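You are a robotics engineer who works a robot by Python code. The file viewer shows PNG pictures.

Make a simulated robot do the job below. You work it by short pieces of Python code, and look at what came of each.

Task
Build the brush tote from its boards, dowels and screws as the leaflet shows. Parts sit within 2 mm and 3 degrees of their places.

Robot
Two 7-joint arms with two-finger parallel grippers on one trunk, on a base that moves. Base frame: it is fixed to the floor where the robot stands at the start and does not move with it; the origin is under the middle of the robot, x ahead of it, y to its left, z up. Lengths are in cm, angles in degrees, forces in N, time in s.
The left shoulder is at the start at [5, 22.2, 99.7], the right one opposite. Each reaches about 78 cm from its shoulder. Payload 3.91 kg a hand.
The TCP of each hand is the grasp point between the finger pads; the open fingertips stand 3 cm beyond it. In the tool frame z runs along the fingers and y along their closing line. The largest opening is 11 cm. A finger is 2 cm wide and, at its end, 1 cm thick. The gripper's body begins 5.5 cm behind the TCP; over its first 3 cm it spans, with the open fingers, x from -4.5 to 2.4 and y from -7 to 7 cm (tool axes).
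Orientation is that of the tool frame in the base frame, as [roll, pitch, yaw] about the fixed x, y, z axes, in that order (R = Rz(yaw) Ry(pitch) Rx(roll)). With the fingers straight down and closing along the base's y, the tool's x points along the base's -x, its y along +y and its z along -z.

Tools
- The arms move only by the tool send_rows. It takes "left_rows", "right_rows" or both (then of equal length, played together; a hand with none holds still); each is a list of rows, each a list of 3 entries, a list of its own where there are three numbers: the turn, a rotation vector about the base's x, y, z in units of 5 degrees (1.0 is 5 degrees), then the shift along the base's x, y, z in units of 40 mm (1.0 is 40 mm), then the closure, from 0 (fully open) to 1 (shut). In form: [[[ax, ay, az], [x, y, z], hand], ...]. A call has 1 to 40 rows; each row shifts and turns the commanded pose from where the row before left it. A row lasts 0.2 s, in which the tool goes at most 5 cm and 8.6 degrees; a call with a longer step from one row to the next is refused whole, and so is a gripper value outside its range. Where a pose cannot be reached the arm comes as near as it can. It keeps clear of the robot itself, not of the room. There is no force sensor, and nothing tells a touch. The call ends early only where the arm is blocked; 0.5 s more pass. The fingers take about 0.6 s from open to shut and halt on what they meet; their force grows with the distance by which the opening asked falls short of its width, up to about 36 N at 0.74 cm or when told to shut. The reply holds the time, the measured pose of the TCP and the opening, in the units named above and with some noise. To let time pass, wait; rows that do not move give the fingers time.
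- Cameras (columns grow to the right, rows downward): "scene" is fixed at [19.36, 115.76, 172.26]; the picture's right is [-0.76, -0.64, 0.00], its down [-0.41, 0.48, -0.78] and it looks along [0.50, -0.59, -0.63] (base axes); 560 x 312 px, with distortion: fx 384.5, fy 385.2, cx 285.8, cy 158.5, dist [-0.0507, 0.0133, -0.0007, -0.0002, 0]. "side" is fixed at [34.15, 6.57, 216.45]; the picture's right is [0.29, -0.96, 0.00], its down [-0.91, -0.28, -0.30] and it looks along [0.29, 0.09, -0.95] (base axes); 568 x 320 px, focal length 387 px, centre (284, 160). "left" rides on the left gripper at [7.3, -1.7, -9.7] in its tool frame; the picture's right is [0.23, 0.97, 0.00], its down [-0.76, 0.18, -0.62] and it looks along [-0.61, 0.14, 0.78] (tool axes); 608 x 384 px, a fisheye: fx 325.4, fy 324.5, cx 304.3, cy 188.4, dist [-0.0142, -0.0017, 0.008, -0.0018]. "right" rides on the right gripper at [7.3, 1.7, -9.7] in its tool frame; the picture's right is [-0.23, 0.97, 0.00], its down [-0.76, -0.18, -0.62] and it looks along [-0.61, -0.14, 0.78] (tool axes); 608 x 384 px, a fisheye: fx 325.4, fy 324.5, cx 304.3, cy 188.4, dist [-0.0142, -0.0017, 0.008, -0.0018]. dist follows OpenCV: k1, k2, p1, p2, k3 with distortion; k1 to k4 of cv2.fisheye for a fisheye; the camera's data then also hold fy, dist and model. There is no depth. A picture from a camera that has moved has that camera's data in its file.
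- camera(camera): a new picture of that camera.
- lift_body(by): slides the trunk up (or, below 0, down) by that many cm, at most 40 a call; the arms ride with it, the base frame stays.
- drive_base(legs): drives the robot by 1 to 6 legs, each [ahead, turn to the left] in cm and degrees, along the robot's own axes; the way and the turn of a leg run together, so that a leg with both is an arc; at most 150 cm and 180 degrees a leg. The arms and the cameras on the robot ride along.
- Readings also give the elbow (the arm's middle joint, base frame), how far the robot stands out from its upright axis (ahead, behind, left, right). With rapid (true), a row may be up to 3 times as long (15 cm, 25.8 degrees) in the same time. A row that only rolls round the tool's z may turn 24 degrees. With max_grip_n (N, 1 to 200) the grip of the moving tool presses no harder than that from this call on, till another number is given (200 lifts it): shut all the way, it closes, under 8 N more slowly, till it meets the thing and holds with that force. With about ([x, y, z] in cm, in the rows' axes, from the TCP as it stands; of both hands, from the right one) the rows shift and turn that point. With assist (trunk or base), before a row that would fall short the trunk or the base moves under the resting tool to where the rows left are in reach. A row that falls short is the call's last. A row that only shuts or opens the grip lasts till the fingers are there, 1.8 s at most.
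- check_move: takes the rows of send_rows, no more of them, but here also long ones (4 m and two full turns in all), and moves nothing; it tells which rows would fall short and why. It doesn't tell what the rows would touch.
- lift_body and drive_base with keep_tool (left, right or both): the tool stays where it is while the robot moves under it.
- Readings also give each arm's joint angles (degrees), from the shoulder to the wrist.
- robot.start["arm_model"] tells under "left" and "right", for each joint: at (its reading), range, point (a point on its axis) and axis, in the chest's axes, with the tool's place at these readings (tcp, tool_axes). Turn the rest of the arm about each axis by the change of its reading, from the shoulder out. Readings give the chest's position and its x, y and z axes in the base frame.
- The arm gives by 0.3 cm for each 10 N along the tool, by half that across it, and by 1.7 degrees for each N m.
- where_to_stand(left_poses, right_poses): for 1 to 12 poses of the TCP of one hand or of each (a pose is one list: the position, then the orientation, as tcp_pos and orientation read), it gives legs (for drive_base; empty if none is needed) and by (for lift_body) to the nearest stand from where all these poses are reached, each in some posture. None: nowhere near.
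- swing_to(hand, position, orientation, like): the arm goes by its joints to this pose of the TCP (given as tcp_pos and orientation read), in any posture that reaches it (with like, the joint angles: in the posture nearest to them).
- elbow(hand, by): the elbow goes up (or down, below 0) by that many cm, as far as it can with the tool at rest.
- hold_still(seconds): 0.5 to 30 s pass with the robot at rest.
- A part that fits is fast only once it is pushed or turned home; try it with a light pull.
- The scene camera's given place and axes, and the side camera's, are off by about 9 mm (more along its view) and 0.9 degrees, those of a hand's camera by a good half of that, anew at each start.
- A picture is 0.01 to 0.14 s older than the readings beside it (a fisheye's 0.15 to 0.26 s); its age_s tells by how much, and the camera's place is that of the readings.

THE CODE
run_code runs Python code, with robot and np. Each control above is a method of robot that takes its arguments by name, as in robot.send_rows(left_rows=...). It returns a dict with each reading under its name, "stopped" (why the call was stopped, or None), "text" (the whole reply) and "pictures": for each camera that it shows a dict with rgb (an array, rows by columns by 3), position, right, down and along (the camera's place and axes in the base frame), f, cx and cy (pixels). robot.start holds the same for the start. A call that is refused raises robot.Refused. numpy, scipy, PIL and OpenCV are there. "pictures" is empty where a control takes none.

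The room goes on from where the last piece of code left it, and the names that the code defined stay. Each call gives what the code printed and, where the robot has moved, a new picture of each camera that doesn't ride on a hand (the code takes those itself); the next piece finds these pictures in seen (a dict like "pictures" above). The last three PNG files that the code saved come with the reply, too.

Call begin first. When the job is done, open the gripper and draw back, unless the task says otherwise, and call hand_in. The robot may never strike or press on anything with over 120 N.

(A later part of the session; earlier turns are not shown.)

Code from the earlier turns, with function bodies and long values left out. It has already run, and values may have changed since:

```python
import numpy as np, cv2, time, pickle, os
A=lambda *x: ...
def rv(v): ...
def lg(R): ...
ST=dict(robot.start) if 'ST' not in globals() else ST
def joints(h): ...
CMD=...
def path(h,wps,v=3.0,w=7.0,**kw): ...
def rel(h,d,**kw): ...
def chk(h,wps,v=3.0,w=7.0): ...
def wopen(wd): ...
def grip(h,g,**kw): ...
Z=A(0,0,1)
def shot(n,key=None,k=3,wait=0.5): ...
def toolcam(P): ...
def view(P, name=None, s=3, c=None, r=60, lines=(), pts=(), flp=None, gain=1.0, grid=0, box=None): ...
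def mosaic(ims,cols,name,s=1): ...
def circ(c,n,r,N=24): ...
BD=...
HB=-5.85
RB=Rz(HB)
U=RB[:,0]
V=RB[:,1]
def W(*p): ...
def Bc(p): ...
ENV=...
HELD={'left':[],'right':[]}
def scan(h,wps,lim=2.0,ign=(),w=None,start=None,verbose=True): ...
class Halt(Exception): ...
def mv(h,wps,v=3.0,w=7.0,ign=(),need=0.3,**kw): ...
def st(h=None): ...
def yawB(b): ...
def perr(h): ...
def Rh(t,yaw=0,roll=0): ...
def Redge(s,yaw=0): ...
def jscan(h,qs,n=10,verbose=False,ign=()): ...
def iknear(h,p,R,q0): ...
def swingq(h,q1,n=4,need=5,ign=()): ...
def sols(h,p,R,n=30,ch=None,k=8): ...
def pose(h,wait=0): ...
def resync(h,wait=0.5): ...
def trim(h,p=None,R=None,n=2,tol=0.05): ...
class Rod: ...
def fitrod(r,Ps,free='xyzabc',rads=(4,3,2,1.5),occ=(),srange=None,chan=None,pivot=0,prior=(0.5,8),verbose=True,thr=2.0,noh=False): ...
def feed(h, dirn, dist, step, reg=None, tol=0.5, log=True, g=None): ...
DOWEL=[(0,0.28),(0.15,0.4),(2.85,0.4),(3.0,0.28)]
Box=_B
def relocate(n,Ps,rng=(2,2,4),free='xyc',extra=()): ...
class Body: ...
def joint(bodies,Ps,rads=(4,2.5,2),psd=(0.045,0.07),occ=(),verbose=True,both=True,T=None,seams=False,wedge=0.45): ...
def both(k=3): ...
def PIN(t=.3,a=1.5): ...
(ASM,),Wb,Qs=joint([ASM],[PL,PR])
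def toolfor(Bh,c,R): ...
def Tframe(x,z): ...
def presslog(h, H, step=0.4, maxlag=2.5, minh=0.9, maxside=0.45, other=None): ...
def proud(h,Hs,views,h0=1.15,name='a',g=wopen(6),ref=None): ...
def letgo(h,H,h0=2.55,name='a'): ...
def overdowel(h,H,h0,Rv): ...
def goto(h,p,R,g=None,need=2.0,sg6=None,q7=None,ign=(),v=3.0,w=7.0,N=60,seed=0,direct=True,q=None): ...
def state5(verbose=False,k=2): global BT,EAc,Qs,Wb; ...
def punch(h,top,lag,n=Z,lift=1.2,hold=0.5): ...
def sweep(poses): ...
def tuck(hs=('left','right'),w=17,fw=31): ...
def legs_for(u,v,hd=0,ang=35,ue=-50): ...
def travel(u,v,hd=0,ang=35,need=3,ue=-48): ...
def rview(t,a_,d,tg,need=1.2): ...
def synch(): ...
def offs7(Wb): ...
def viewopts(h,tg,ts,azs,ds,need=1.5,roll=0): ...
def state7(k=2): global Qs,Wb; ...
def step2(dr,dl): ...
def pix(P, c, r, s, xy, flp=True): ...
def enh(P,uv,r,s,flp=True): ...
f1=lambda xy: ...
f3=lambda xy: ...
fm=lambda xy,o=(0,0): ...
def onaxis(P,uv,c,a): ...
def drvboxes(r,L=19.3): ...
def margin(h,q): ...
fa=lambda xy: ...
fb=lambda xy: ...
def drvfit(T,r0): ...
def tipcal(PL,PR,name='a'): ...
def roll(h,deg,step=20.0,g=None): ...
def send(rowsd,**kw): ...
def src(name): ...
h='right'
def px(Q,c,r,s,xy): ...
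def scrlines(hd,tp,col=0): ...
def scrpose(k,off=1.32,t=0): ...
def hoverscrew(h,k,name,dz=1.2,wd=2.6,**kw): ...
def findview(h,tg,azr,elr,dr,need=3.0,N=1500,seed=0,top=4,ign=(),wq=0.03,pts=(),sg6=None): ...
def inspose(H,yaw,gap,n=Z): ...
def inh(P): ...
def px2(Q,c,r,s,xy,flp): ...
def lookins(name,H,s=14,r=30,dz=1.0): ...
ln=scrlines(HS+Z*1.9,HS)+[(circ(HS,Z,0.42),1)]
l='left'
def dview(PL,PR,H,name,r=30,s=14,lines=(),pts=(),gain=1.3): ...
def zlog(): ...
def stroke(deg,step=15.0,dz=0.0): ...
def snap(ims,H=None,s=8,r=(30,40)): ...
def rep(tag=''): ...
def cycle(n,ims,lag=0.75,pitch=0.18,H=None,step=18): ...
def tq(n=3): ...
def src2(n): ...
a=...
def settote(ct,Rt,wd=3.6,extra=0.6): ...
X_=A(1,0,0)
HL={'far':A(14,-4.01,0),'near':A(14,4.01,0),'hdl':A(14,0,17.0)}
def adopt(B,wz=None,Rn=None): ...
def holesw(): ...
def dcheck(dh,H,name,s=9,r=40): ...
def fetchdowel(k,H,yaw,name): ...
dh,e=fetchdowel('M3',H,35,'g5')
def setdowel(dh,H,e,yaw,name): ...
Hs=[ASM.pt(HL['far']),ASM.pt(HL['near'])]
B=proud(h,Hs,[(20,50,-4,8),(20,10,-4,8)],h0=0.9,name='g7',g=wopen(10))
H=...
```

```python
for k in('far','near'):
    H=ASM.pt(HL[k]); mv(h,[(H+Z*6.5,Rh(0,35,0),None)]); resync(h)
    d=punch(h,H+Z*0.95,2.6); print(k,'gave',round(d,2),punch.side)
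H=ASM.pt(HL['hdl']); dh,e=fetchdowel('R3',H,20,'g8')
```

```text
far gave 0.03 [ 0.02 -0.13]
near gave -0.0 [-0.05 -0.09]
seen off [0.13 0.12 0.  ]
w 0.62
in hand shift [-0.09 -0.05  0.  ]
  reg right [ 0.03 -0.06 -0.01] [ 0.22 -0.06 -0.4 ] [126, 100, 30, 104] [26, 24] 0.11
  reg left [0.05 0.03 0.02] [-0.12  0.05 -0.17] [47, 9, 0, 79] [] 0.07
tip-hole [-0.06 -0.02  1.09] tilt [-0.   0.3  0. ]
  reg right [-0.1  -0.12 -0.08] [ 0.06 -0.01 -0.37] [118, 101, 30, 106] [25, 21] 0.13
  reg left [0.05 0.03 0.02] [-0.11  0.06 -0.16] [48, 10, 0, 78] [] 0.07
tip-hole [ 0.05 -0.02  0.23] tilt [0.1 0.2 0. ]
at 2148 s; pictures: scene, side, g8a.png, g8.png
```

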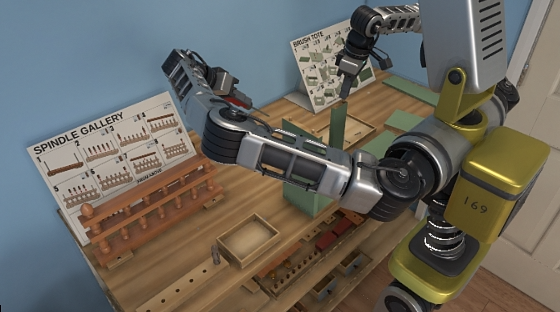

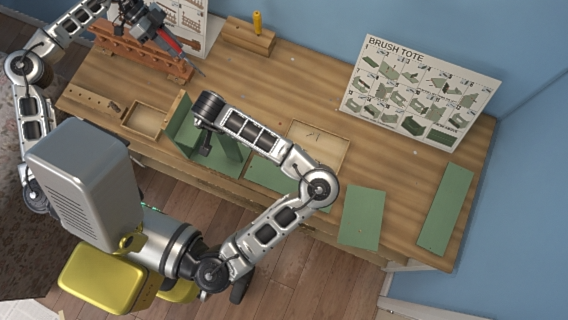

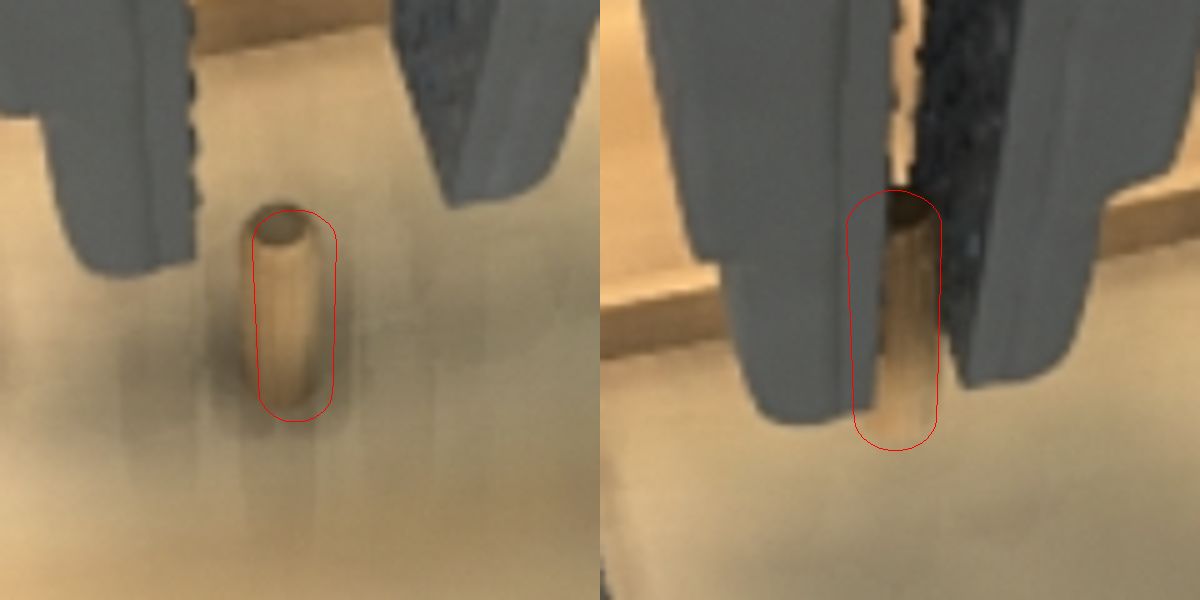

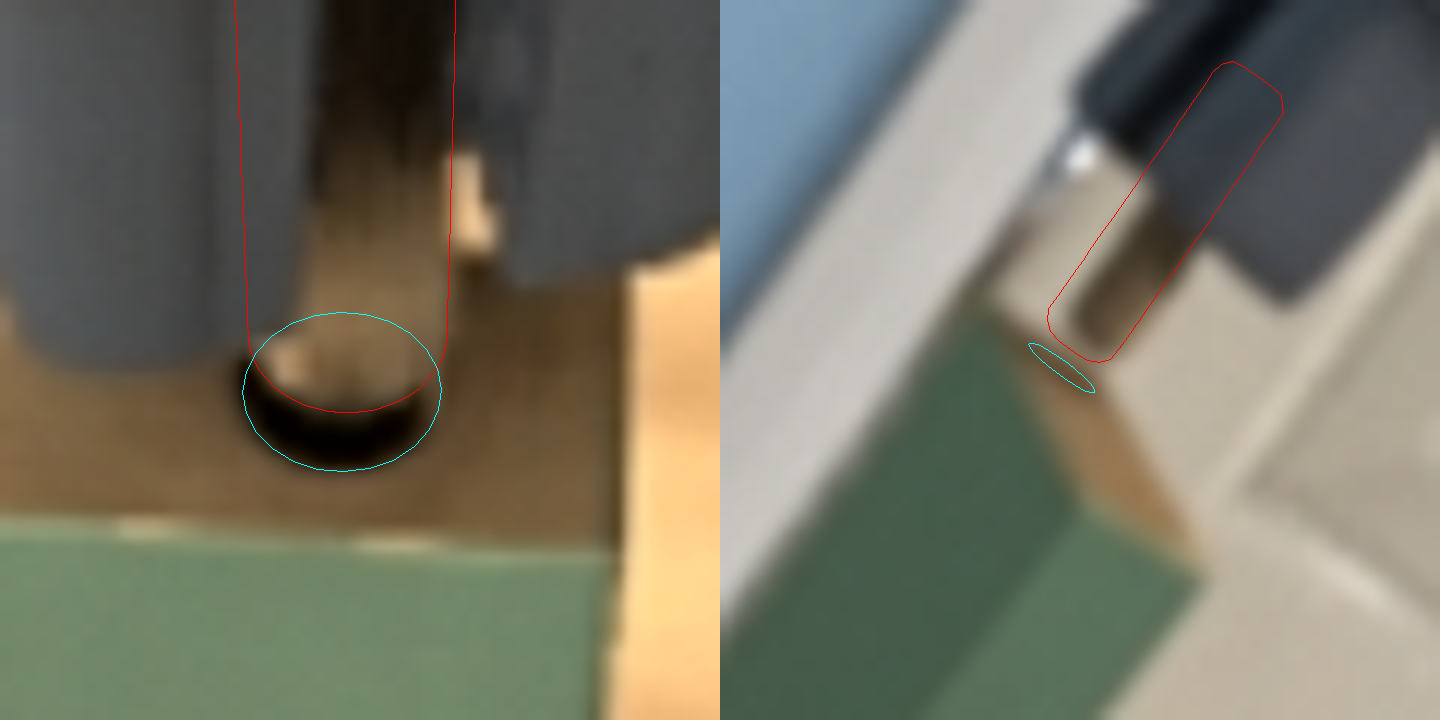

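```python
log=setdowel(dh,H,-U*0.02-V*0.02,20,'g9')
```

```text
cmd 0.15 true 0.19 lag -0.04 side [-0.09  0.02  0.  ] turn [-0. -0. -0.]
   cmd 0.30 true 0.36 lag -0.06 side [-0.09  0.02  0.  ] turn [ 0.  -0.1  0. ]
   cmd 0.45 true 0.50 lag -0.05 side [-0.04  0.04  0.  ] turn [ 0. -0. -0.]
   cmd 0.60 true 0.63 lag -0.03 side [-0.07 -0.02  0.  ] turn [-0.2  0.   0. ]
   cmd 0.75 true 0.77 lag -0.02 side [-0.11 -0.04  0.  ] turn [-0.1 -0.1 -0.1]
   cmd 0.90 true 0.78 lag 0.12 side [-0.06 -0.03  0.  ] turn [-0.  -0.1 -0.1]
   cmd 1.05 true 0.86 lag 0.19 side [-0.04 -0.05  0.  ] turn [-0.  -0.  -0.1]
   cmd 1.20 true 0.96 lag 0.24 side [-0.15 -0.03  0.  ] turn [ 0.  -0.  -0.1]
  reg right [ 0.15 -0.05 -0.07] [ 0.15 -0.14  0.22] [99, 102, 29, 102] [0, 23] 0.11
  reg left [ 0.04  0.06 -0.02] [-0.08  0.03  0.13] [54, 10, 0, 54] [] 0.07
tip-hole [ 0.16  0.03 -0.73] tilt [-0.   0.3  0. ]
  reg right [0.16 0.03 0.06] [ 0.16 -0.09  0.29] [107, 97, 27, 95] [25, 21, 0] 0.12
Rod(c=[ 66.44  33.53 118.01], a=[-0.01  0.01 -1.  ]) n [35] med 0.17 
top [ 0.02 -0.02  2.41]
right B [ 7.57 34.53 35.4 ] w 0.03 q [ 111.   28.  -84.  102.  -68.  101. -123.] el [-1.  8. 48.] err [0.07 0.04 0.04] [ 0.4  0.  -0.2]
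  reg right [ 0.2  -0.05 -0.01] [ 0.15 -0.12  0.35] [79, 104, 38, 156] [9, 21, 0] 0.08
[ 0.22 -0.06  5.8 ]
   tip 2.44 lag -0.02 side [-0.11 -0.04] turn [ 0.  -0.1  0. ]
   tip 2.37 lag 0.32 side [-0.12 -0.06] turn [ 0.  -0.2 -0. ]
   tip 2.15 lag 0.50 side [-0.23  0.04] turn [ 0.2 -0.4  0. ]
   tip 2.06 lag 0.80 side [-0.18 -0.02] turn [ 0.2 -0.4  0. ]
   tip 1.87 lag 1.01 side [-0.25 -0.05] turn [ 0.1 -0.5  0.1]
   tip 1.63 lag 1.17 side [-0.15 -0.03] turn [ 0.3 -0.9 -0.1]
   tip 1.41 lag 1.36 side [-0.35 -0.08] turn [ 0.3 -0.9 -0.1]
   tip 1.27 lag 1.61 side [-0.19  0.05] turn [ 0.3 -0.9 -0.1]
   tip 1.10 lag 1.84 side [-0.23  0.09] turn [ 0.4 -1.  -0. ]
   tip 0.95 lag 2.09 side [-0.26  0.05] turn [ 0.4 -1.1 -0. ]
   tip 0.89 lag 2.44 side [-0.24  0.1 ] turn [ 0.4 -1.3 -0.1]
at 2178 s; pictures: scene, side, g9.png, g9b.png
```

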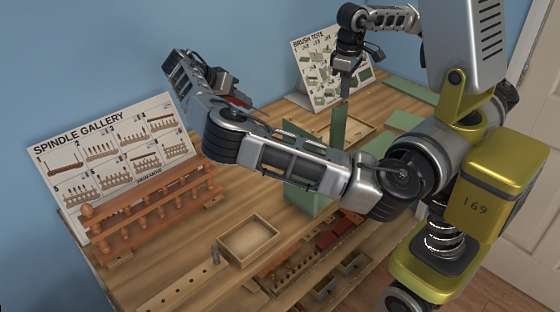

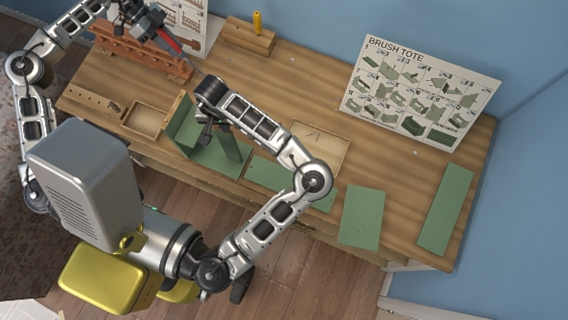

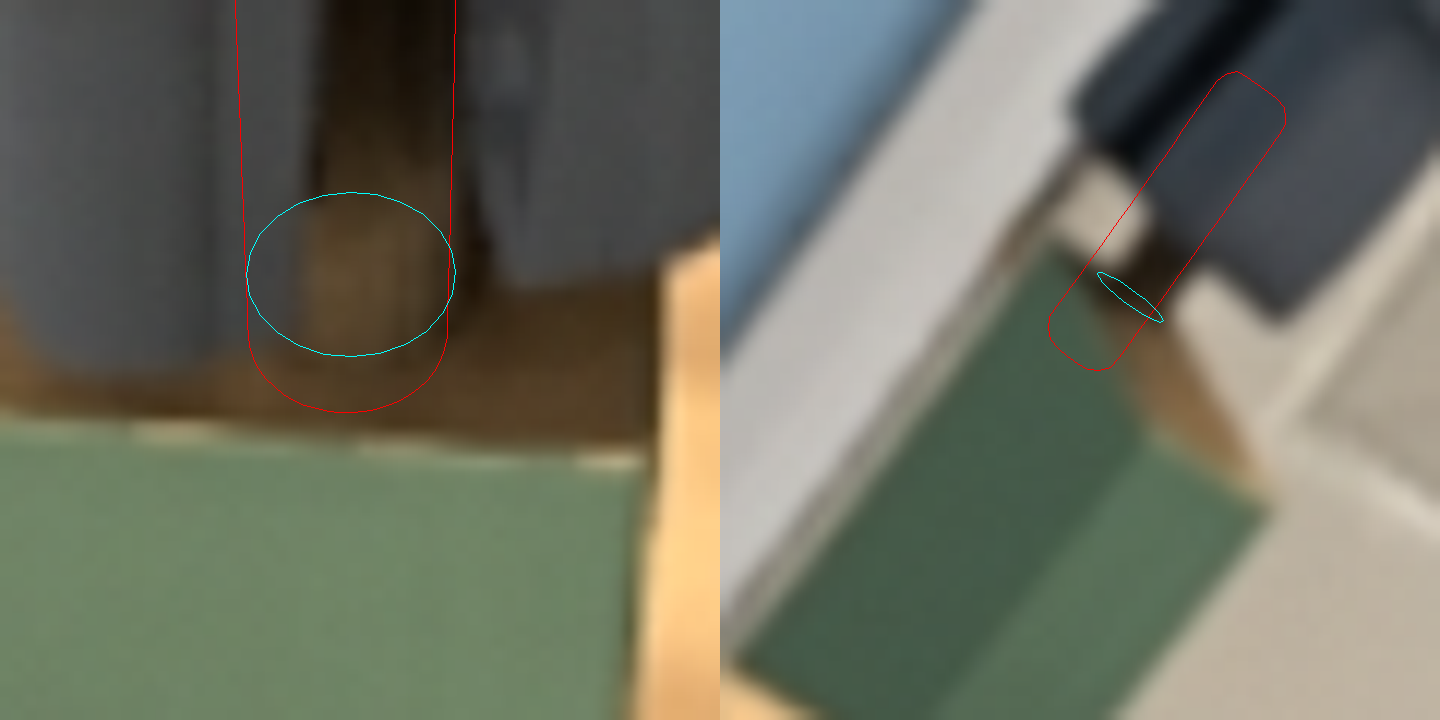

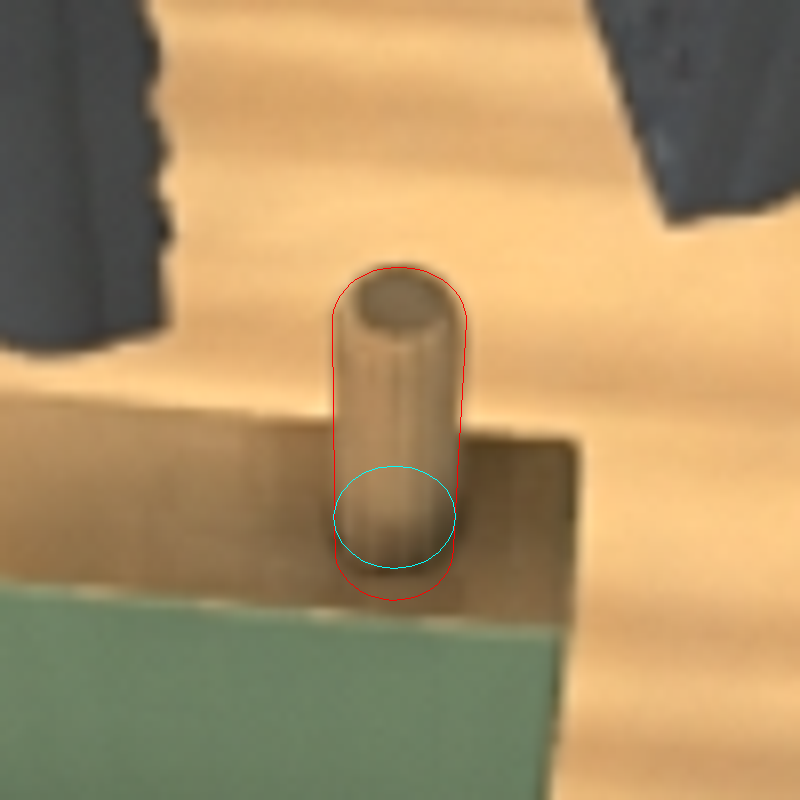

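```python
resync(h); d=punch(h,H+Z*0.95,2.6); print('gave',round(d,2),punch.side); rel(h,Z*3,v=1)
Ps=[]
for p,R in((W(3,43,38),Rh(10,0,0)),(W(8,38,37),Rh(15,75,0))):
    mv(h,[(p,R,wopen(10))]); Ps.append(shot(h))
occ=[Box(ASM.pt(c)+Z*0.45,np.eye(3),(1.1,1.1,1.2)) for c in HL.values()]
(B,),Wb,Qs=joint([Body(ASM.c,ASM.R,ASM.boxes,[],[],ASM.sd)],Ps,occ=occ); ims=[]
for k,c in HL.items():
    Hn=B.pt(c); d=fitrod(Rod(Hn+Z*0.9,-Z,DOWEL),Qs,'xyz',rads=(2.5,1.5),occ=B.wb(),prior=(0.15,3),thr=1.5,srange=(0,0.7),verbose=False); print(k,B.loc(d.c))
    ims+=[view(Q,None,8,c=Hn+Z*0.5,r=30,lines=[circ(Hn+Z*0.9,Z,.28),(circ(Hn,Z,.405),1)],flp=True,gain=1.3) for Q in Qs]
mosaic(ims[0::2]+ims[1::2],3,'h1'); adopt(B,15.6,Tframe(Z,-V)); print(Bc(ASM.c),lg(ASM.R@Tframe(Z,-V).T))
```

```text
gave -0.01 [-0.13  0.26]
  body 0 d [-0.18 -0.02 -0.01 -0.09 -0.02 -0.32] sd [0.04 0.02 0.04 0.07 0.06 0.07] n [325, 217]
  pics [array([-0.05,  0.03,  0.04,  0.06, -0.05, -0.02]), array([ 0.06,  0.08, -0.04,  0.06,  0.04,  0.08])] score 152
far [14.9  -4.06 -0.  ]
near [14.86  3.95 -0.01]
hdl [14.77  0.02 16.95]
[ 7.38 51.45 15.6 ] [ 0.    0.   -0.52]
at 2189 s; pictures: scene, side, h1.png
```

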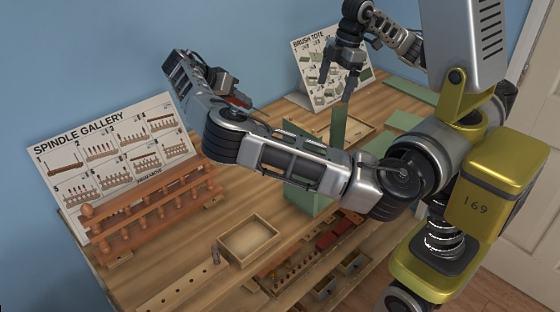

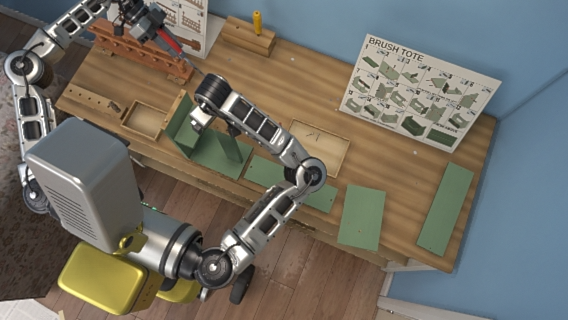

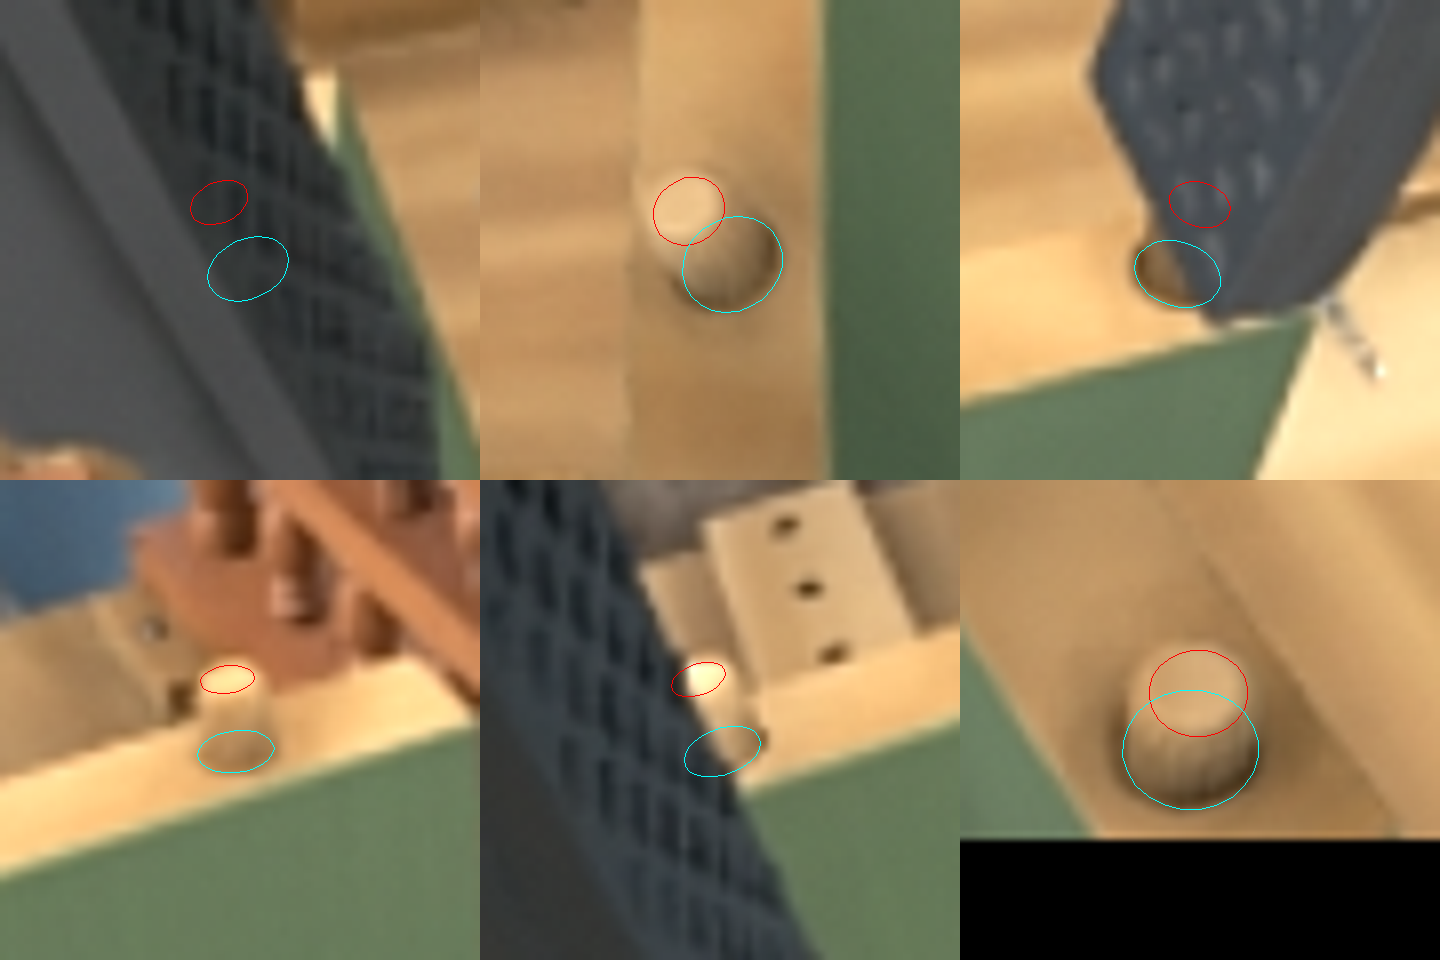

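```python
ENV.pop('dowels',None)
DSH=[(0,0.28),(0.15,0.4),(0.9,0.4)]
ASM.rods=[(Rod(c+X_*0.9,-X_,DSH),(0,0.8)) for c in HL.values()]; ASM.holes=[]
b=BD['endB']; ya=yawB(b)
for s in(1,-1):
    Re=Redge(s,HB*0+ya); pe=b.pt((-8.8,3.3,0)); print('s',s,'tool x',(Re[:,0]@RB).round(2),Bc(pe))
    L=sols(h,pe-Re[:,2]*6,Re,k=4)
    Bh=b.inv(pe,Re); Bt=Box(ASM.pt((14.8+1.1,0,9.2)),np.array([-ASM.R[:,2],np.cross(ASM.R[:,0],-ASM.R[:,2]),ASM.R[:,0]]).T,b.d)
    pT,RT=toolfor(Bh,Bt.c,Bt.R); print(' place',Bc(pT)); L=sols(h,pT,RT,k=3)
print(joints(h).round(0))
```

```text
s 1 tool x [-0.19  0.98  0.  ] [-3.59 -9.38  0.8 ]
   32 [-22.  12.  65.  69. 118. -83. -18.] [-36.  12.  11.]
   27 [-17.  10.  72.  69. 111. -87. -16.] [-34.  13.  10.]
   26 [ -25.   75.  -61.   69. -109.  -89.  -83.] [-29.  -9.  29.]
   22 [-44.  31.  30.  69. -12.  65. 138.] [-42.   4.  19.]
 place [ 3.92 33.48 31.5 ]
   19 [  22.   50.  -22.  124.  -51.   51. -148.] [-17.  -3.  21.]
   19 [  17.   35.   -9.  124.  -64.   64. -138.] [-17.   3.  15.]
   19 [  16.   27.   -5.  124.  -69.   71. -135.] [-17.   6.  13.]
s -1 tool x [ 0.19 -0.98  0.  ] [-3.59 -9.38  0.8 ]
   23 [-16.  75. -73.  69.  75.  91. -83.] [-28.  -9.  29.]
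   22 [-43.  30.  32.  69. -15.  65. -40.] [-42.   4.  19.]
   20 [-35.  21.  46.  69. 144. -70. 151.] [-41.   8.  15.]
   18 [-33.  19.  48.  69. 140. -72. 153.] [-40.   8.  15.]
 place [ 3.92 33.48 31.5 ]
   19 [ 70.  70. -82. 124.  -5.  36.  -9.] [-15.  -8.  34.]
   19 [ 103.   67. -120.  124.   19.   37.  -30.] [-13.  -7.  40.]
   19 [ 73.  70. -85. 124.  -3.  35. -10.] [-14.  -8.  35.]
[  90.   22.  -56.  104.  -84.  108. -172.]
at 2189 s; pictures: none, as the robot has not moved
```

```python
Re=Redge(-1,ya); pe=b.pt((-8.8,3.3,0)); pre=pe-Re[:,2]*6.5
q=iknear(h,pre,Re,A(-16,75,-73,69,75,91,-83)); print(q.round(0))
mv(h,[(W(6,24,38),Rh(10,40,0),wopen(4.5)),(W(3,0,22),Rh(0,-30,0),None)],need=3); st(h)
print(jscan(h,[q],verbose=True))
```

```text
[-16.  75. -73.  69.  75.  92. -83.]
right B [ 3.36  0.14 22.08] w 4.48 q [  82.   89.  -76.  114.  -88.   95. -125.] el [-24. -10.  38.] err [0.36 0.14 0.08] [-0.2 -0.2  0. ]
   [-0.  4. 18.] [-0.3  0.3 -0.9] el [-23. -10.  38.] ('fing', 'sideA') 14.4
   [-4.  7. 17.] [-0.4  0.5 -0.7] el [-23. -10.  37.] ('fing', 'sideA') 13.6
   [-5. 10. 16.] [-0.5  0.7 -0.5] el [-22. -10.  36.] ('body', 'sideA') 13.3
   [-6. 11. 16.] [-0.4  0.9 -0.2] el [-22. -10.  35.] ('body', 'sideA') 10.6
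   [-5. 11. 16.] [-0.2  1.   0.1] el [-22. -10.  34.] ('body', 'sideA') 7.4
   [-4. 10. 15.] [0.1 1.  0.3] el [-23.  -9.  32.] ('body', 'endB') 3.6
   [-3.  7. 12.] [0.4 0.9 0.3] el [-24.  -9.  31.] ('fore', 'endB') 2.2
   [-3.  2.  8.] [0.7 0.7 0.3] el [-25.  -9.  30.] ('body', 'endB') 0.0
   [-5. -4.  4.] [0.9 0.5 0.2] el [-27.  -9.  30.] ('fing', 'endB') 0.9
   [-10. -11.   1.] [ 1.   0.2 -0. ] el [-28.  -9.  29.] ('fing', 'endB') 2.8
(np.float64(0.0), ('body', 'endB'))
at 2193 s; pictures: scene, side
```

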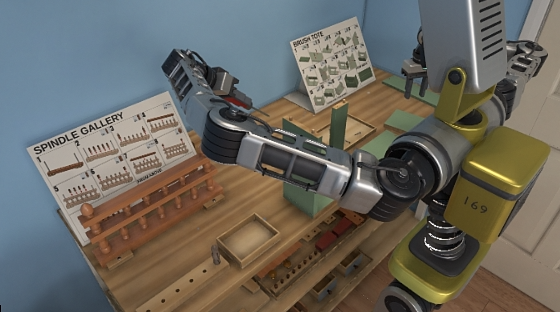

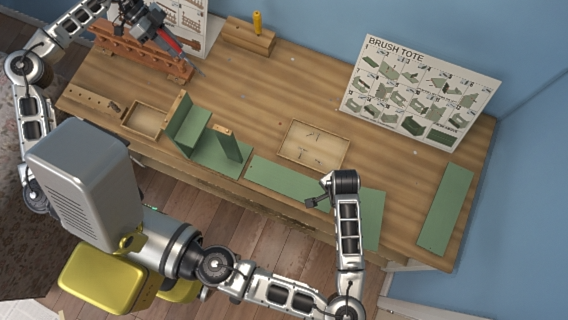

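```python
pm_,Rm_=W(-7,-4,17),Redge(-1,35)
qm=iknear(h,pm_,Rm_,A(10,80,-73,100,50,70,-70)); print(qm.round(0),jscan(h,[qm]))
swingq(h,qm,n=4,need=5); st(h)
wps=[(pre+Z*7,Re,None),(pre,Re,None)]; print(chk(h,wps),scan(h,wps))
```

```text
[ -0. 107. -83. 100.  56.  89. -81.] (np.float64(10.9), ('body', 'endB'))
t: 2195.4
left_tcp_pos: [84.81, 56.54, 120.25]
left_orientation: [-153.4, 39.5, 113.1]
left_grip_width: 2.67
left_joint angles: [110.2, 36.9, -111.3, 58.7, -25.9, 83.6, 126.0]
left_elbow: [61.33, 80.52, 132.05]
right_tcp_pos: [48.63, 7.65, 103.95]
right_orientation: [-177.4, -46.2, 119.6]
right_grip_width: 4.48
right_joint angles: [69.1, 94.0, -84.4, 111.2, -51.8, 94.5, -113.0]
right_elbow: [28.66
 swung (np.float64(10.9), ('body', 'endB')) [  2. 108. -85. 100.  56.  88. -80.] asked [ -0. 107. -83. 100.  56.  89. -81.]
right B [-7.03 -4.05 17.42] w 4.48 q [  2. 108. -85. 100.  56.  88. -80.] el [-26.  -9.  45.] err [-0.01  0.    0.47] [-0.   0.2  0.2]
every row is in reach 2.400000000000004
at 2200 s; pictures: scene, side
```

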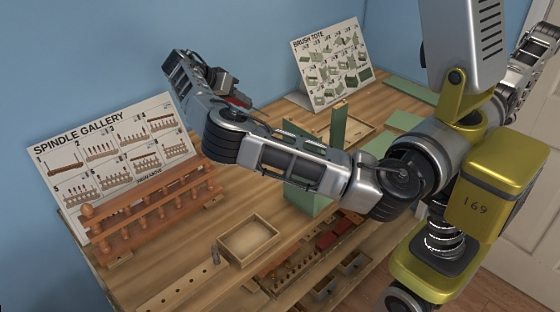

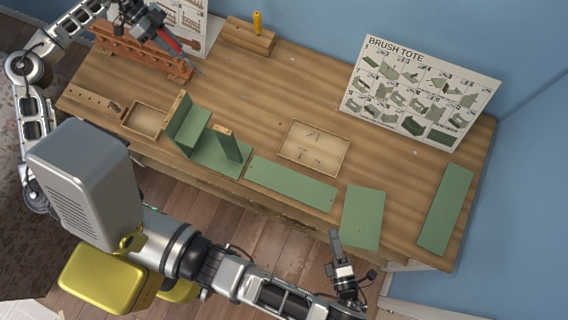

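```python
print(src2('call'),src2('swing')); print([k for k in ST.keys()][-6:]); print({k:ST[k] for k in list(ST.keys())[-3:]})
path(h,[(pre+Z*7,Re,None)],v=2); resync(h); P1=shot(h,wait=0)
path(h,[(pre,Re,None)],v=1.5); trim(h,pre,Re,n=1); P2=shot(h); st(h)
b=relocate('endB',[P1,P2],(1,1,2))
mosaic([view(Q,None,1.5,lines=b.lines(Q),flp=False) for Q in(P1,P2)],2,'h2')
```

```text
lib27.py: def call(fn,**kw):
    r=getattr(robot,fn)(**kw); upd(r)
    if r.get('stopped'):
        print('!! STOPPED',fn,r['stopped'])
        if fn=='hold_still':
            for h in('left','right'):
                if h+' hand' in r['stopped']: sync(h)
    return r
 lib4.py: def swing(h,p,R,like=None):
    kw=dict(hand=h,position=[float(a) for a in p],orientation=[float(a) for a in R2rpy(R)])
    if like is not None: kw['like']=[float(a) for a in like]
    r=call('swing_to',**kw); CMD[h]=(A(p),R)
    if r.get('stopped') or np.linalg.norm(tcp(h)[0]-A(p))>0.5: print(r['text'][:400]); sync(h)
    return r

["right joints allow a turn about the tool's z of", 'taken', "left joints allow a turn about the tool's z of", 'right hand out of reach, approached as far as the arm can', 'stopped (left hand)', 'left hand out of reach, approached as far as the arm can']
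{'right hand out of reach, approached as far as the arm can': 'row 6 (row 6: joint 7 at its end (1 is at the shoulder); short by 0.7 cm and 6.0 degrees)', 'stopped (left hand)': 'the arm was blocked; the commanded pose is now the measured one', 'left hand out of reach, approached as far as the arm can': 'row 1 (row 1: the arm is stretched; short by 0.4 cm and 0.0 degrees)'}
right B [ -9.92 -10.44   0.75] w 4.48 q [ -2.  76. -93.  69.  81.  96. -84.] el [-26.  -9.  29.] err [ 0.06  0.15 -0.05] [-0.  -0.  -0.2]
endB B [  5.64 -10.88   0.8 ] yaw 10.75 moved [-0.03  0.1   0.  ] 0.04 score [118 118 118 118 118 118]
at 2206 s; pictures: scene, side, h2.png
```

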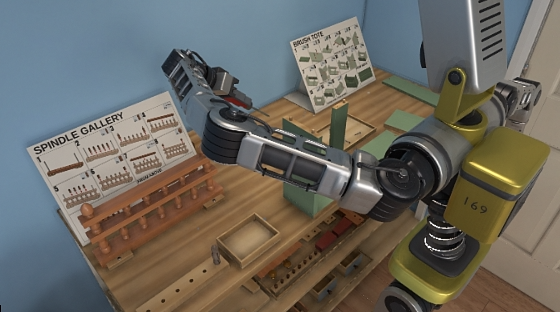

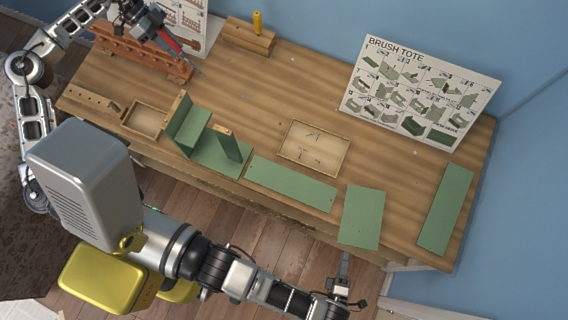

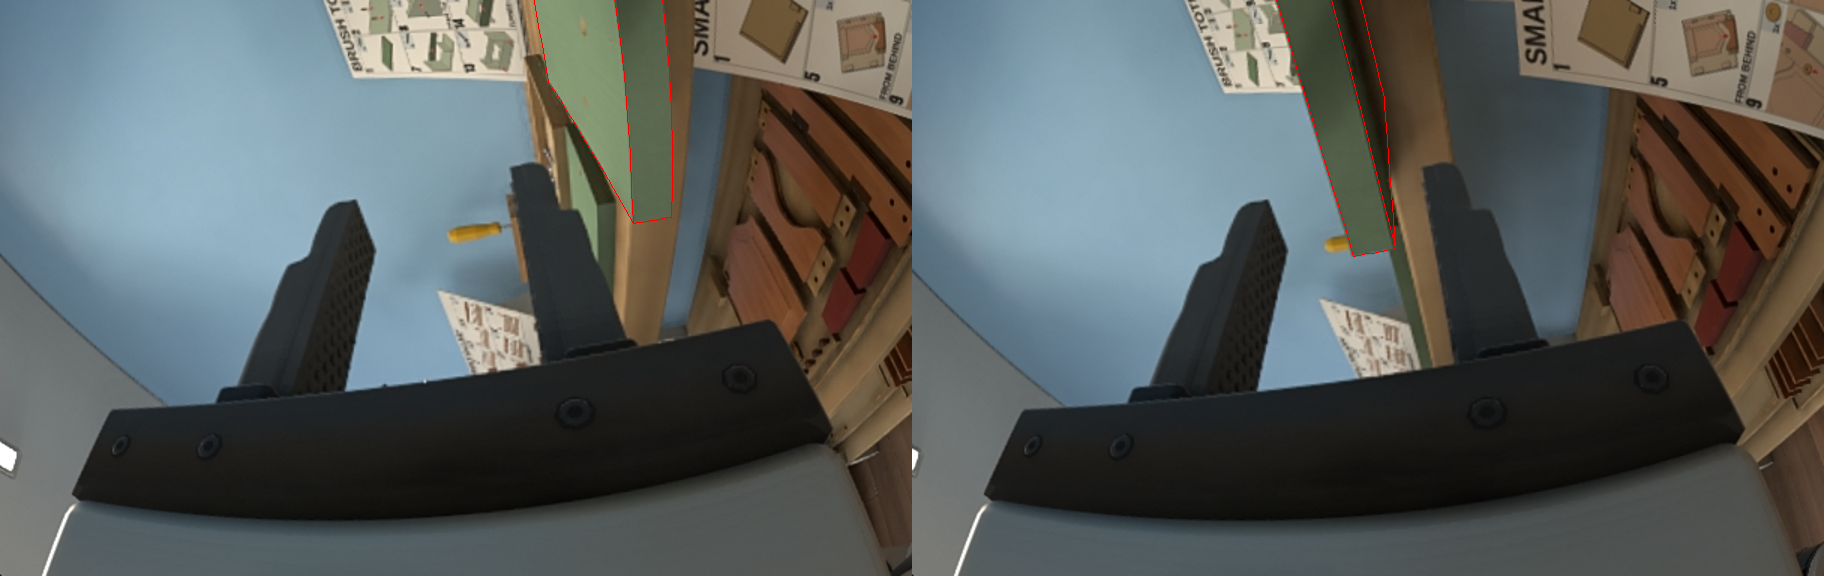

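```python
ya=yawB(b); Re=Redge(-1,ya); pe=b.pt((-8.9,3.3,0))
mv(h,[(pe-Re[:,2]*1.0,Re,wopen(3.2))],v=1); trim(h,pe-Re[:,2]*1.0,Re,n=1); mv(h,[(pe,Re,None)],v=0.5)
e0=perr(h); grip(h,wopen(2.1)); grip(h,1.0,max_grip_n=12); grip(h,1.0,max_grip_n=200); print(ST['right_grip_width'],(perr(h)-e0)@RB)
T=pose(h,0.5); Bh=b.inv(*T); Bh.c[1]=0; HELD[h]=[('endB',Bh)]; print(Bh)
P0=shot(h,wait=0); rel(h,Z*2.5,v=0.6); P1=shot(h); st(h)
mosaic([view(toolcam(Q),None,1.5,flp=False,lines=Bh.lines(toolcam(Q))) for Q in (P0,P1)],2,'h3')
```

```text
near: fing/endB 0.8@0, fing/table 1.7@0
  near: fing/table 0.7@0, fing/endB 0.8@0
1.61 [-0.03  0.04  0.05]
Box(c=[3.26 0.   8.91], rv=[ 69.3  -68.84  69.23], d=[20.  13.   1.6])
right B [-3.79 -9.34  3.13] w 1.6 q [  5.  81. -89.  78.  78.  85. -86.] el [-25. -10.  32.] err [-0.07 -0.05 -0.17] [0.2 0.1 0.3]
at 2213 s; pictures: scene, side, h3.png
```

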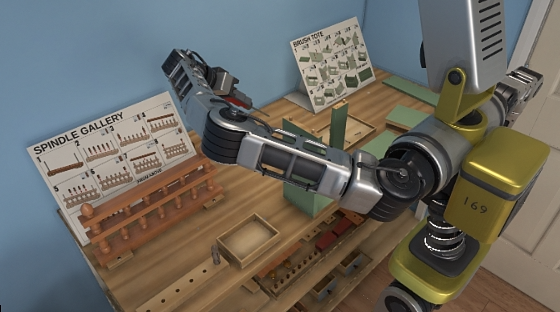

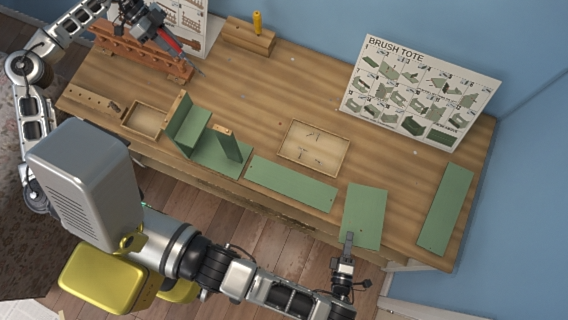

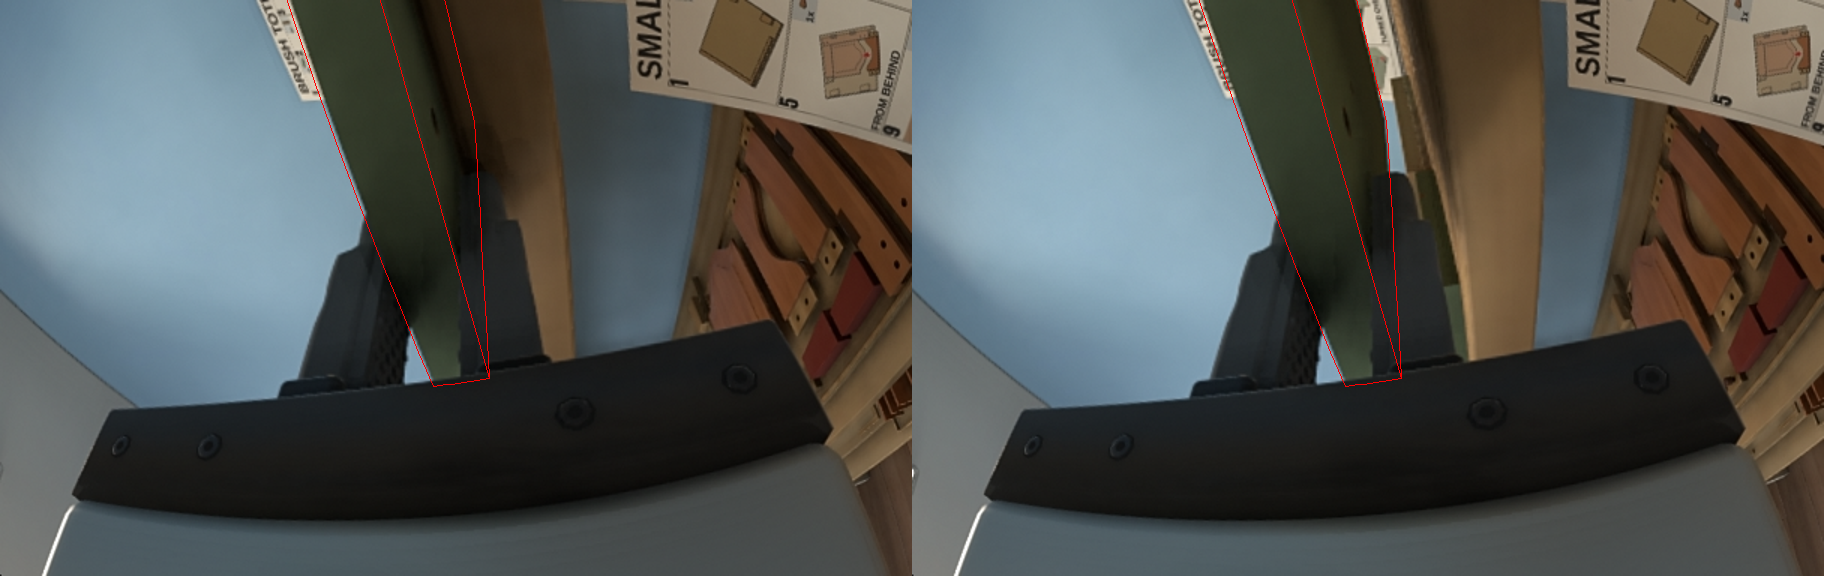

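```python
def endtarget(gap):
    return ASM.pt((14.8+gap,0,9.2)),np.array([-ASM.R[:,2],np.cross(ASM.R[:,0],-ASM.R[:,2]),ASM.R[:,0]]).T
pT,RT=toolfor(Bh,*endtarget(0.9+3.0)); print(Bc(pT))
wps=[(W(0,-7,14),Redge(-1,30),None),(W(5,0,28),Redge(-1,60),None),(W(6,14,36),Redge(-1,85),None),(pT+Z*1.5,RT,None),(pT,RT,None)]
print(chk(h,wps)); print(scan(h,wps))
```

```text
[ 4.   33.36 34.26]
every row is in reach
2.748474499689696
at 2213 s; pictures: scene, side
```

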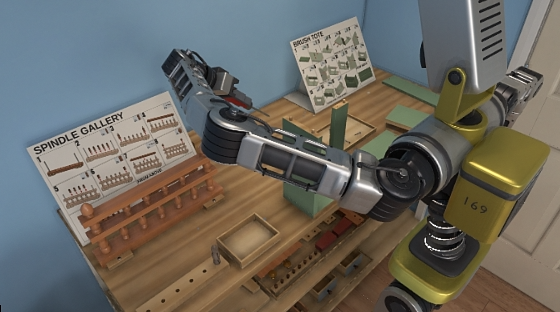

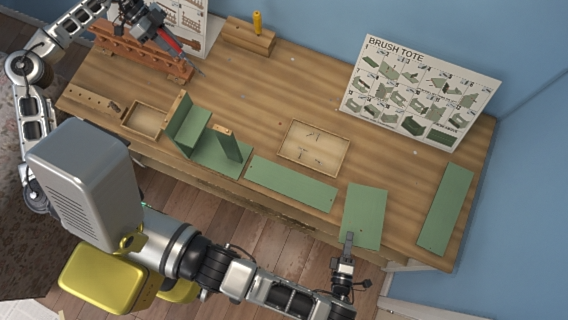

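```python
path(h,wps,v=2.2,w=5); trim(h,pT,RT,n=1); st(h)
BH=Body(Bh.c,Bh.R,[Box((0,0,0),np.eye(3),Bh.d)],[],[],(0.15,0.03,0.15,0.4,1,0.4),h)
PL,PR=both()
def fitend(Ps,name,s=1.5,T=None):
    global BH
    L_,Wb,Qs=joint([Body(ASM.c,ASM.R,ASM.boxes,ASM.rods,[],PIN(.1,.3)),BH],Ps,T=T)
    a,e=Wb; c=a.loc(e.c); Rrel=a.R.T@e.R
    hs={k:a.loc(e.pt(p)) for k,p in(('far',(9.2,-4.01,-0.8)),('near',(9.2,4.01,-0.8)),('hdl',(-7.8,0,-0.8)))}
    for k in hs: d=hs[k]-HL[k]-A(0.9,0,0); print('  %s hole - dowel top: gap %.2f du %.2f dv %.2f'%(k,d[0],-d[1],-d[2]))
    if name: mosaic([view(Q,None,s,lines=a.lines(Q,1)+e.lines(Q,0),flp=Q['down'][2]>0,gain=1.3) for Q in Qs],2,name)
    return L_,Wb,Qs
L_,Wb,Qs=fitend([PL,PR],'h4')
```

```text
right B [ 3.86 33.45 34.32] w 1.6 q [ 39.  62. -40. 125. -33.  41.  22.] el [-15.  -6.  27.] err [-0.14  0.09  0.06] [ 0.1  0.1 -0. ]
  body 0 d [ 0.11  0.    0.01  0.06 -0.15 -0.13] sd [0.04 0.02 0.03 0.05 0.08 0.06] n [135, 149]
  body 1 d [ 0.04  0.02  0.    0.24 -0.03  0.12] sd [0.03 0.01 0.04 0.04 0.15 0.08] n [210, 61]
  pics [array([-0.04,  0.07, -0.02, -0.01,  0.03, -0.02]), array([ 0.02, -0.1 ,  0.01, -0.01, -0.02, -0.05])] score 195
  far hole - dowel top: gap 3.07 du 0.01 dv 0.04
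  near hole - dowel top: gap 3.10 du 0.01 dv 0.03
  hdl hole - dowel top: gap 3.03 du 0.03 dv 0.04
at 2222 s; pictures: scene, side, h4.png
```

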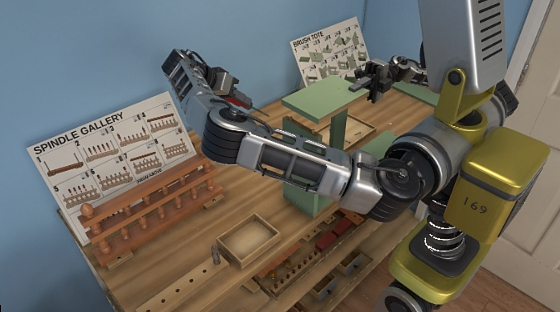

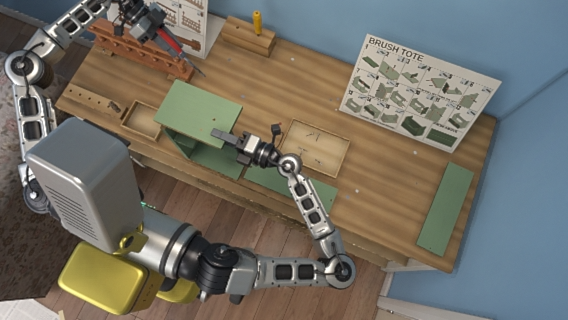

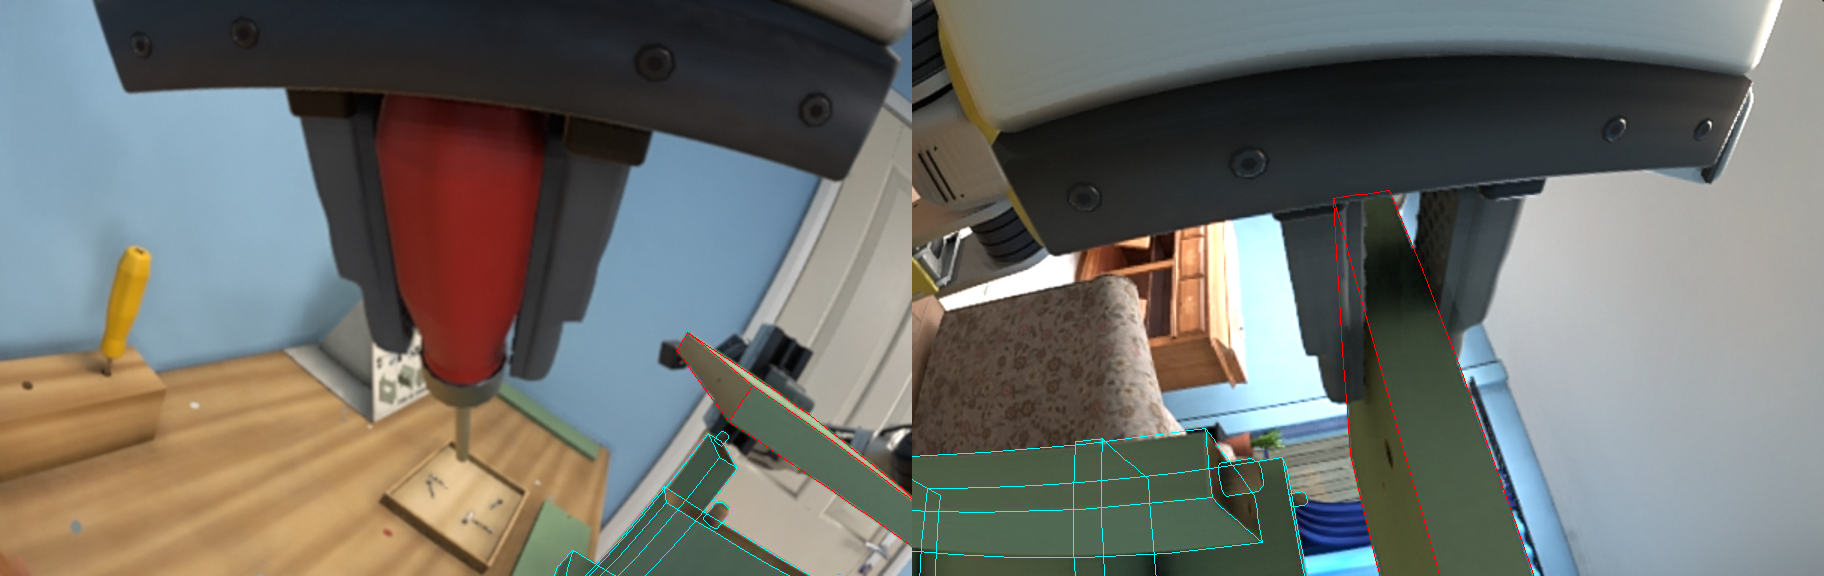

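```python
syncB=lambda: BD.__setitem__('endB',BH.world({h:CMD[h]}).wb()[0])
syncB()
tg=ASM.pt((15.5,0,0)); pts=[ASM.pt((17.85,s*4.01,0)) for s in(-1,1)]+[ASM.pt((14.5,s*6.4,-0.85)) for s in(-1,1)]
print('left'); vs1=findview('left',tg,(-105,-70),(-22,-5),(15,25),pts=pts,need=4,N=6000,M=60,top=4)
tg2=ASM.pt((15.5,-4,0.5)); print('back'); vs2=findview('left',tg2,(-175,-135),(-20,15),(13,25),pts=[ASM.pt((17.85,-4.01,0)),ASM.pt((14.5,-6.55,-0.85))],need=4,N=6000,M=60,top=4)
```

```text
left
  cost 22.4 [ 6.5 60.4 37. ] z [-0.39 -0.77  0.51] q [ 82.  61. -99.  95.  26.  92. 122.] az,el,d [-76.  -5.  17.] cl 4.1
  cost 22.5 [12.8 60.5 33.9] z [-0.26 -0.58  0.77] q [ 70.  47. -95.  78.  40. 101. 140.] az,el,d [-92. -15.  17.] cl 4.4
  cost 23.0 [ 9.7 61.6 34.9] z [-0.32 -0.74  0.59] q [ 76.  57. -97.  86.  30.  95. 122.] az,el,d [-83. -13.  18.] cl 4.6
  cost 23.1 [ 7.  61.5 35.8] z [-0.45 -0.7   0.56] q [ 78.  57. -98.  89.  26. 100. 117.] az,el,d [-80. -12.  18.] cl 4.8
back
  cost 18.4 [21.3 51.3 32.9] z [-0.29 -0.72 -0.63] q [ 104.   29. -103.   58.  -26.   86.   99.] az,el,d [-136.    5.   17.] cl 4.6
  cost 18.8 [21.7 51.3 32.8] z [-0.34 -0.71 -0.61] q [ 103.   26. -104.   52.  -23.   91.  104.] az,el,d [-136.    5.   17.] cl 4.9
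  cost 20.9 [21.  50.2 29.8] z [-0.49 -0.75 -0.45] q [  94.   21. -100.   42.  -19.  100.   87.] az,el,d [-145.  -13.   17.] cl 4.1
  cost 21.4 [22.2 50.8 34.8] z [-0.24 -0.74 -0.63] q [103.  29. -98.  58. -29.  85.  78.] az,el,d [-147.   10.   19.] cl 5.2
at 2222 s; pictures: none, as the robot has not moved
```

```python
VB=vs2[2]; VL=vs1[1]
goto(l,VB[1],VB[2],need=3.5,v=2.5); PB=shot(l)
goto(l,VL[1],VL[2],need=3.5,v=2.5); PL,PR=both(); st(l)
L_,Wb,Qs=fitend([PB,PL,PR],None); a,e=Wb
ln=[(circ(e.pt(p),Z,0.4),0) for p in((9.2,-4.01,-0.8),(9.2,4.01,-0.8),(-7.8,0,-0.8))]
mosaic([view(Qs[0],None,4,c=ASM.pt((16.5,-2,4)),r=(120,100),lines=ln+a.lines(Qs[0],1)[-3:],flp=Qs[0]['down'][2]>0,gain=1.6),view(Qs[1],None,4,c=ASM.pt((16.5,0,1)),r=(120,100),lines=ln+a.lines(Qs[1],1)[-3:],flp=Qs[1]['down'][2]>0,gain=1.6)],2,'h5')
mosaic([view(Q,None,1.6,lines=a.lines(Q,1)+e.lines(Q,0),flp=Q['down'][2]>0,gain=1.3) for Q in Qs[:2]],2,'h6')
```

```text
Traceback (most recent call last):
  File "code299", line 3, in <module>
    goto(l,VL[1],VL[2],need=3.5,v=2.5); PL,PR=both(); st(l)
    ~~~~^^^^^^^^^^^^^^^^^^^^^^^^^^^^^^
Halt: no way found (0 checked)
at 2225 s; pictures: scene, side
```

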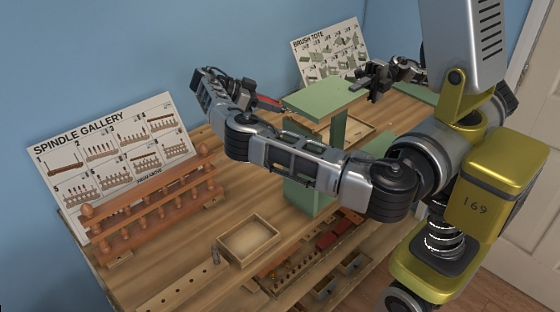

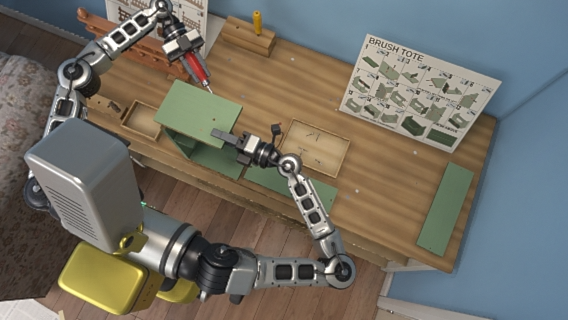

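```python
Rmid=rv(lg(VL[2]@VB[2].T)*0.5)@VB[2]
VIA=[(VB[1]+V*12+U*1+Z*2,VB[2],None),(W(19,71,33),Rmid,None),(VL[1]+V*5,VL[2],None),(VL[1],VL[2],None)]
mv(l,VIA,need=3.5,v=2.5); PL,PR=both(); st(l)
L_,Wb,Qs=fitend([PB,PL,PR],None); a,e=Wb
ln=[(circ(e.pt(p),Z,0.4),0) for p in((9.2,-4.01,-0.8),(9.2,4.01,-0.8),(-7.8,0,-0.8))]
mosaic([view(Qs[0],None,4,c=ASM.pt((16.5,-2,4)),r=(120,100),lines=ln+a.lines(Qs[0],1)[-3:],flp=Qs[0]['down'][2]>0,gain=1.6),view(Qs[1],None,4,c=ASM.pt((16.5,0,1)),r=(120,100),lines=ln+a.lines(Qs[1],1)[-3:],flp=Qs[1]['down'][2]>0,gain=1.6)],2,'h5')
mosaic([view(Q,None,1.6,lines=a.lines(Q,1)+e.lines(Q,0),flp=Q['down'][2]>0,gain=1.3) for Q in Qs[:2]],2,'h6')
```

```text
Traceback (most recent call last):
  File "code300", line 3, in <module>
    mv(l,VIA,need=3.5,v=2.5); PL,PR=both(); st(l)
    ~~^^^^^^^^^^^^^^^^^^^^^^
Halt: left hand would fall short: row 1, 2, 3, 4 (row 1: joint 6 at its end (1 is at the shoulder); short by 1.7 cm and 0.0 degrees; another posture of the arm reaches the last pose; with assist the robot looks for a place from which the rows are in reach)
at 2225 s; pictures: scene, side
```

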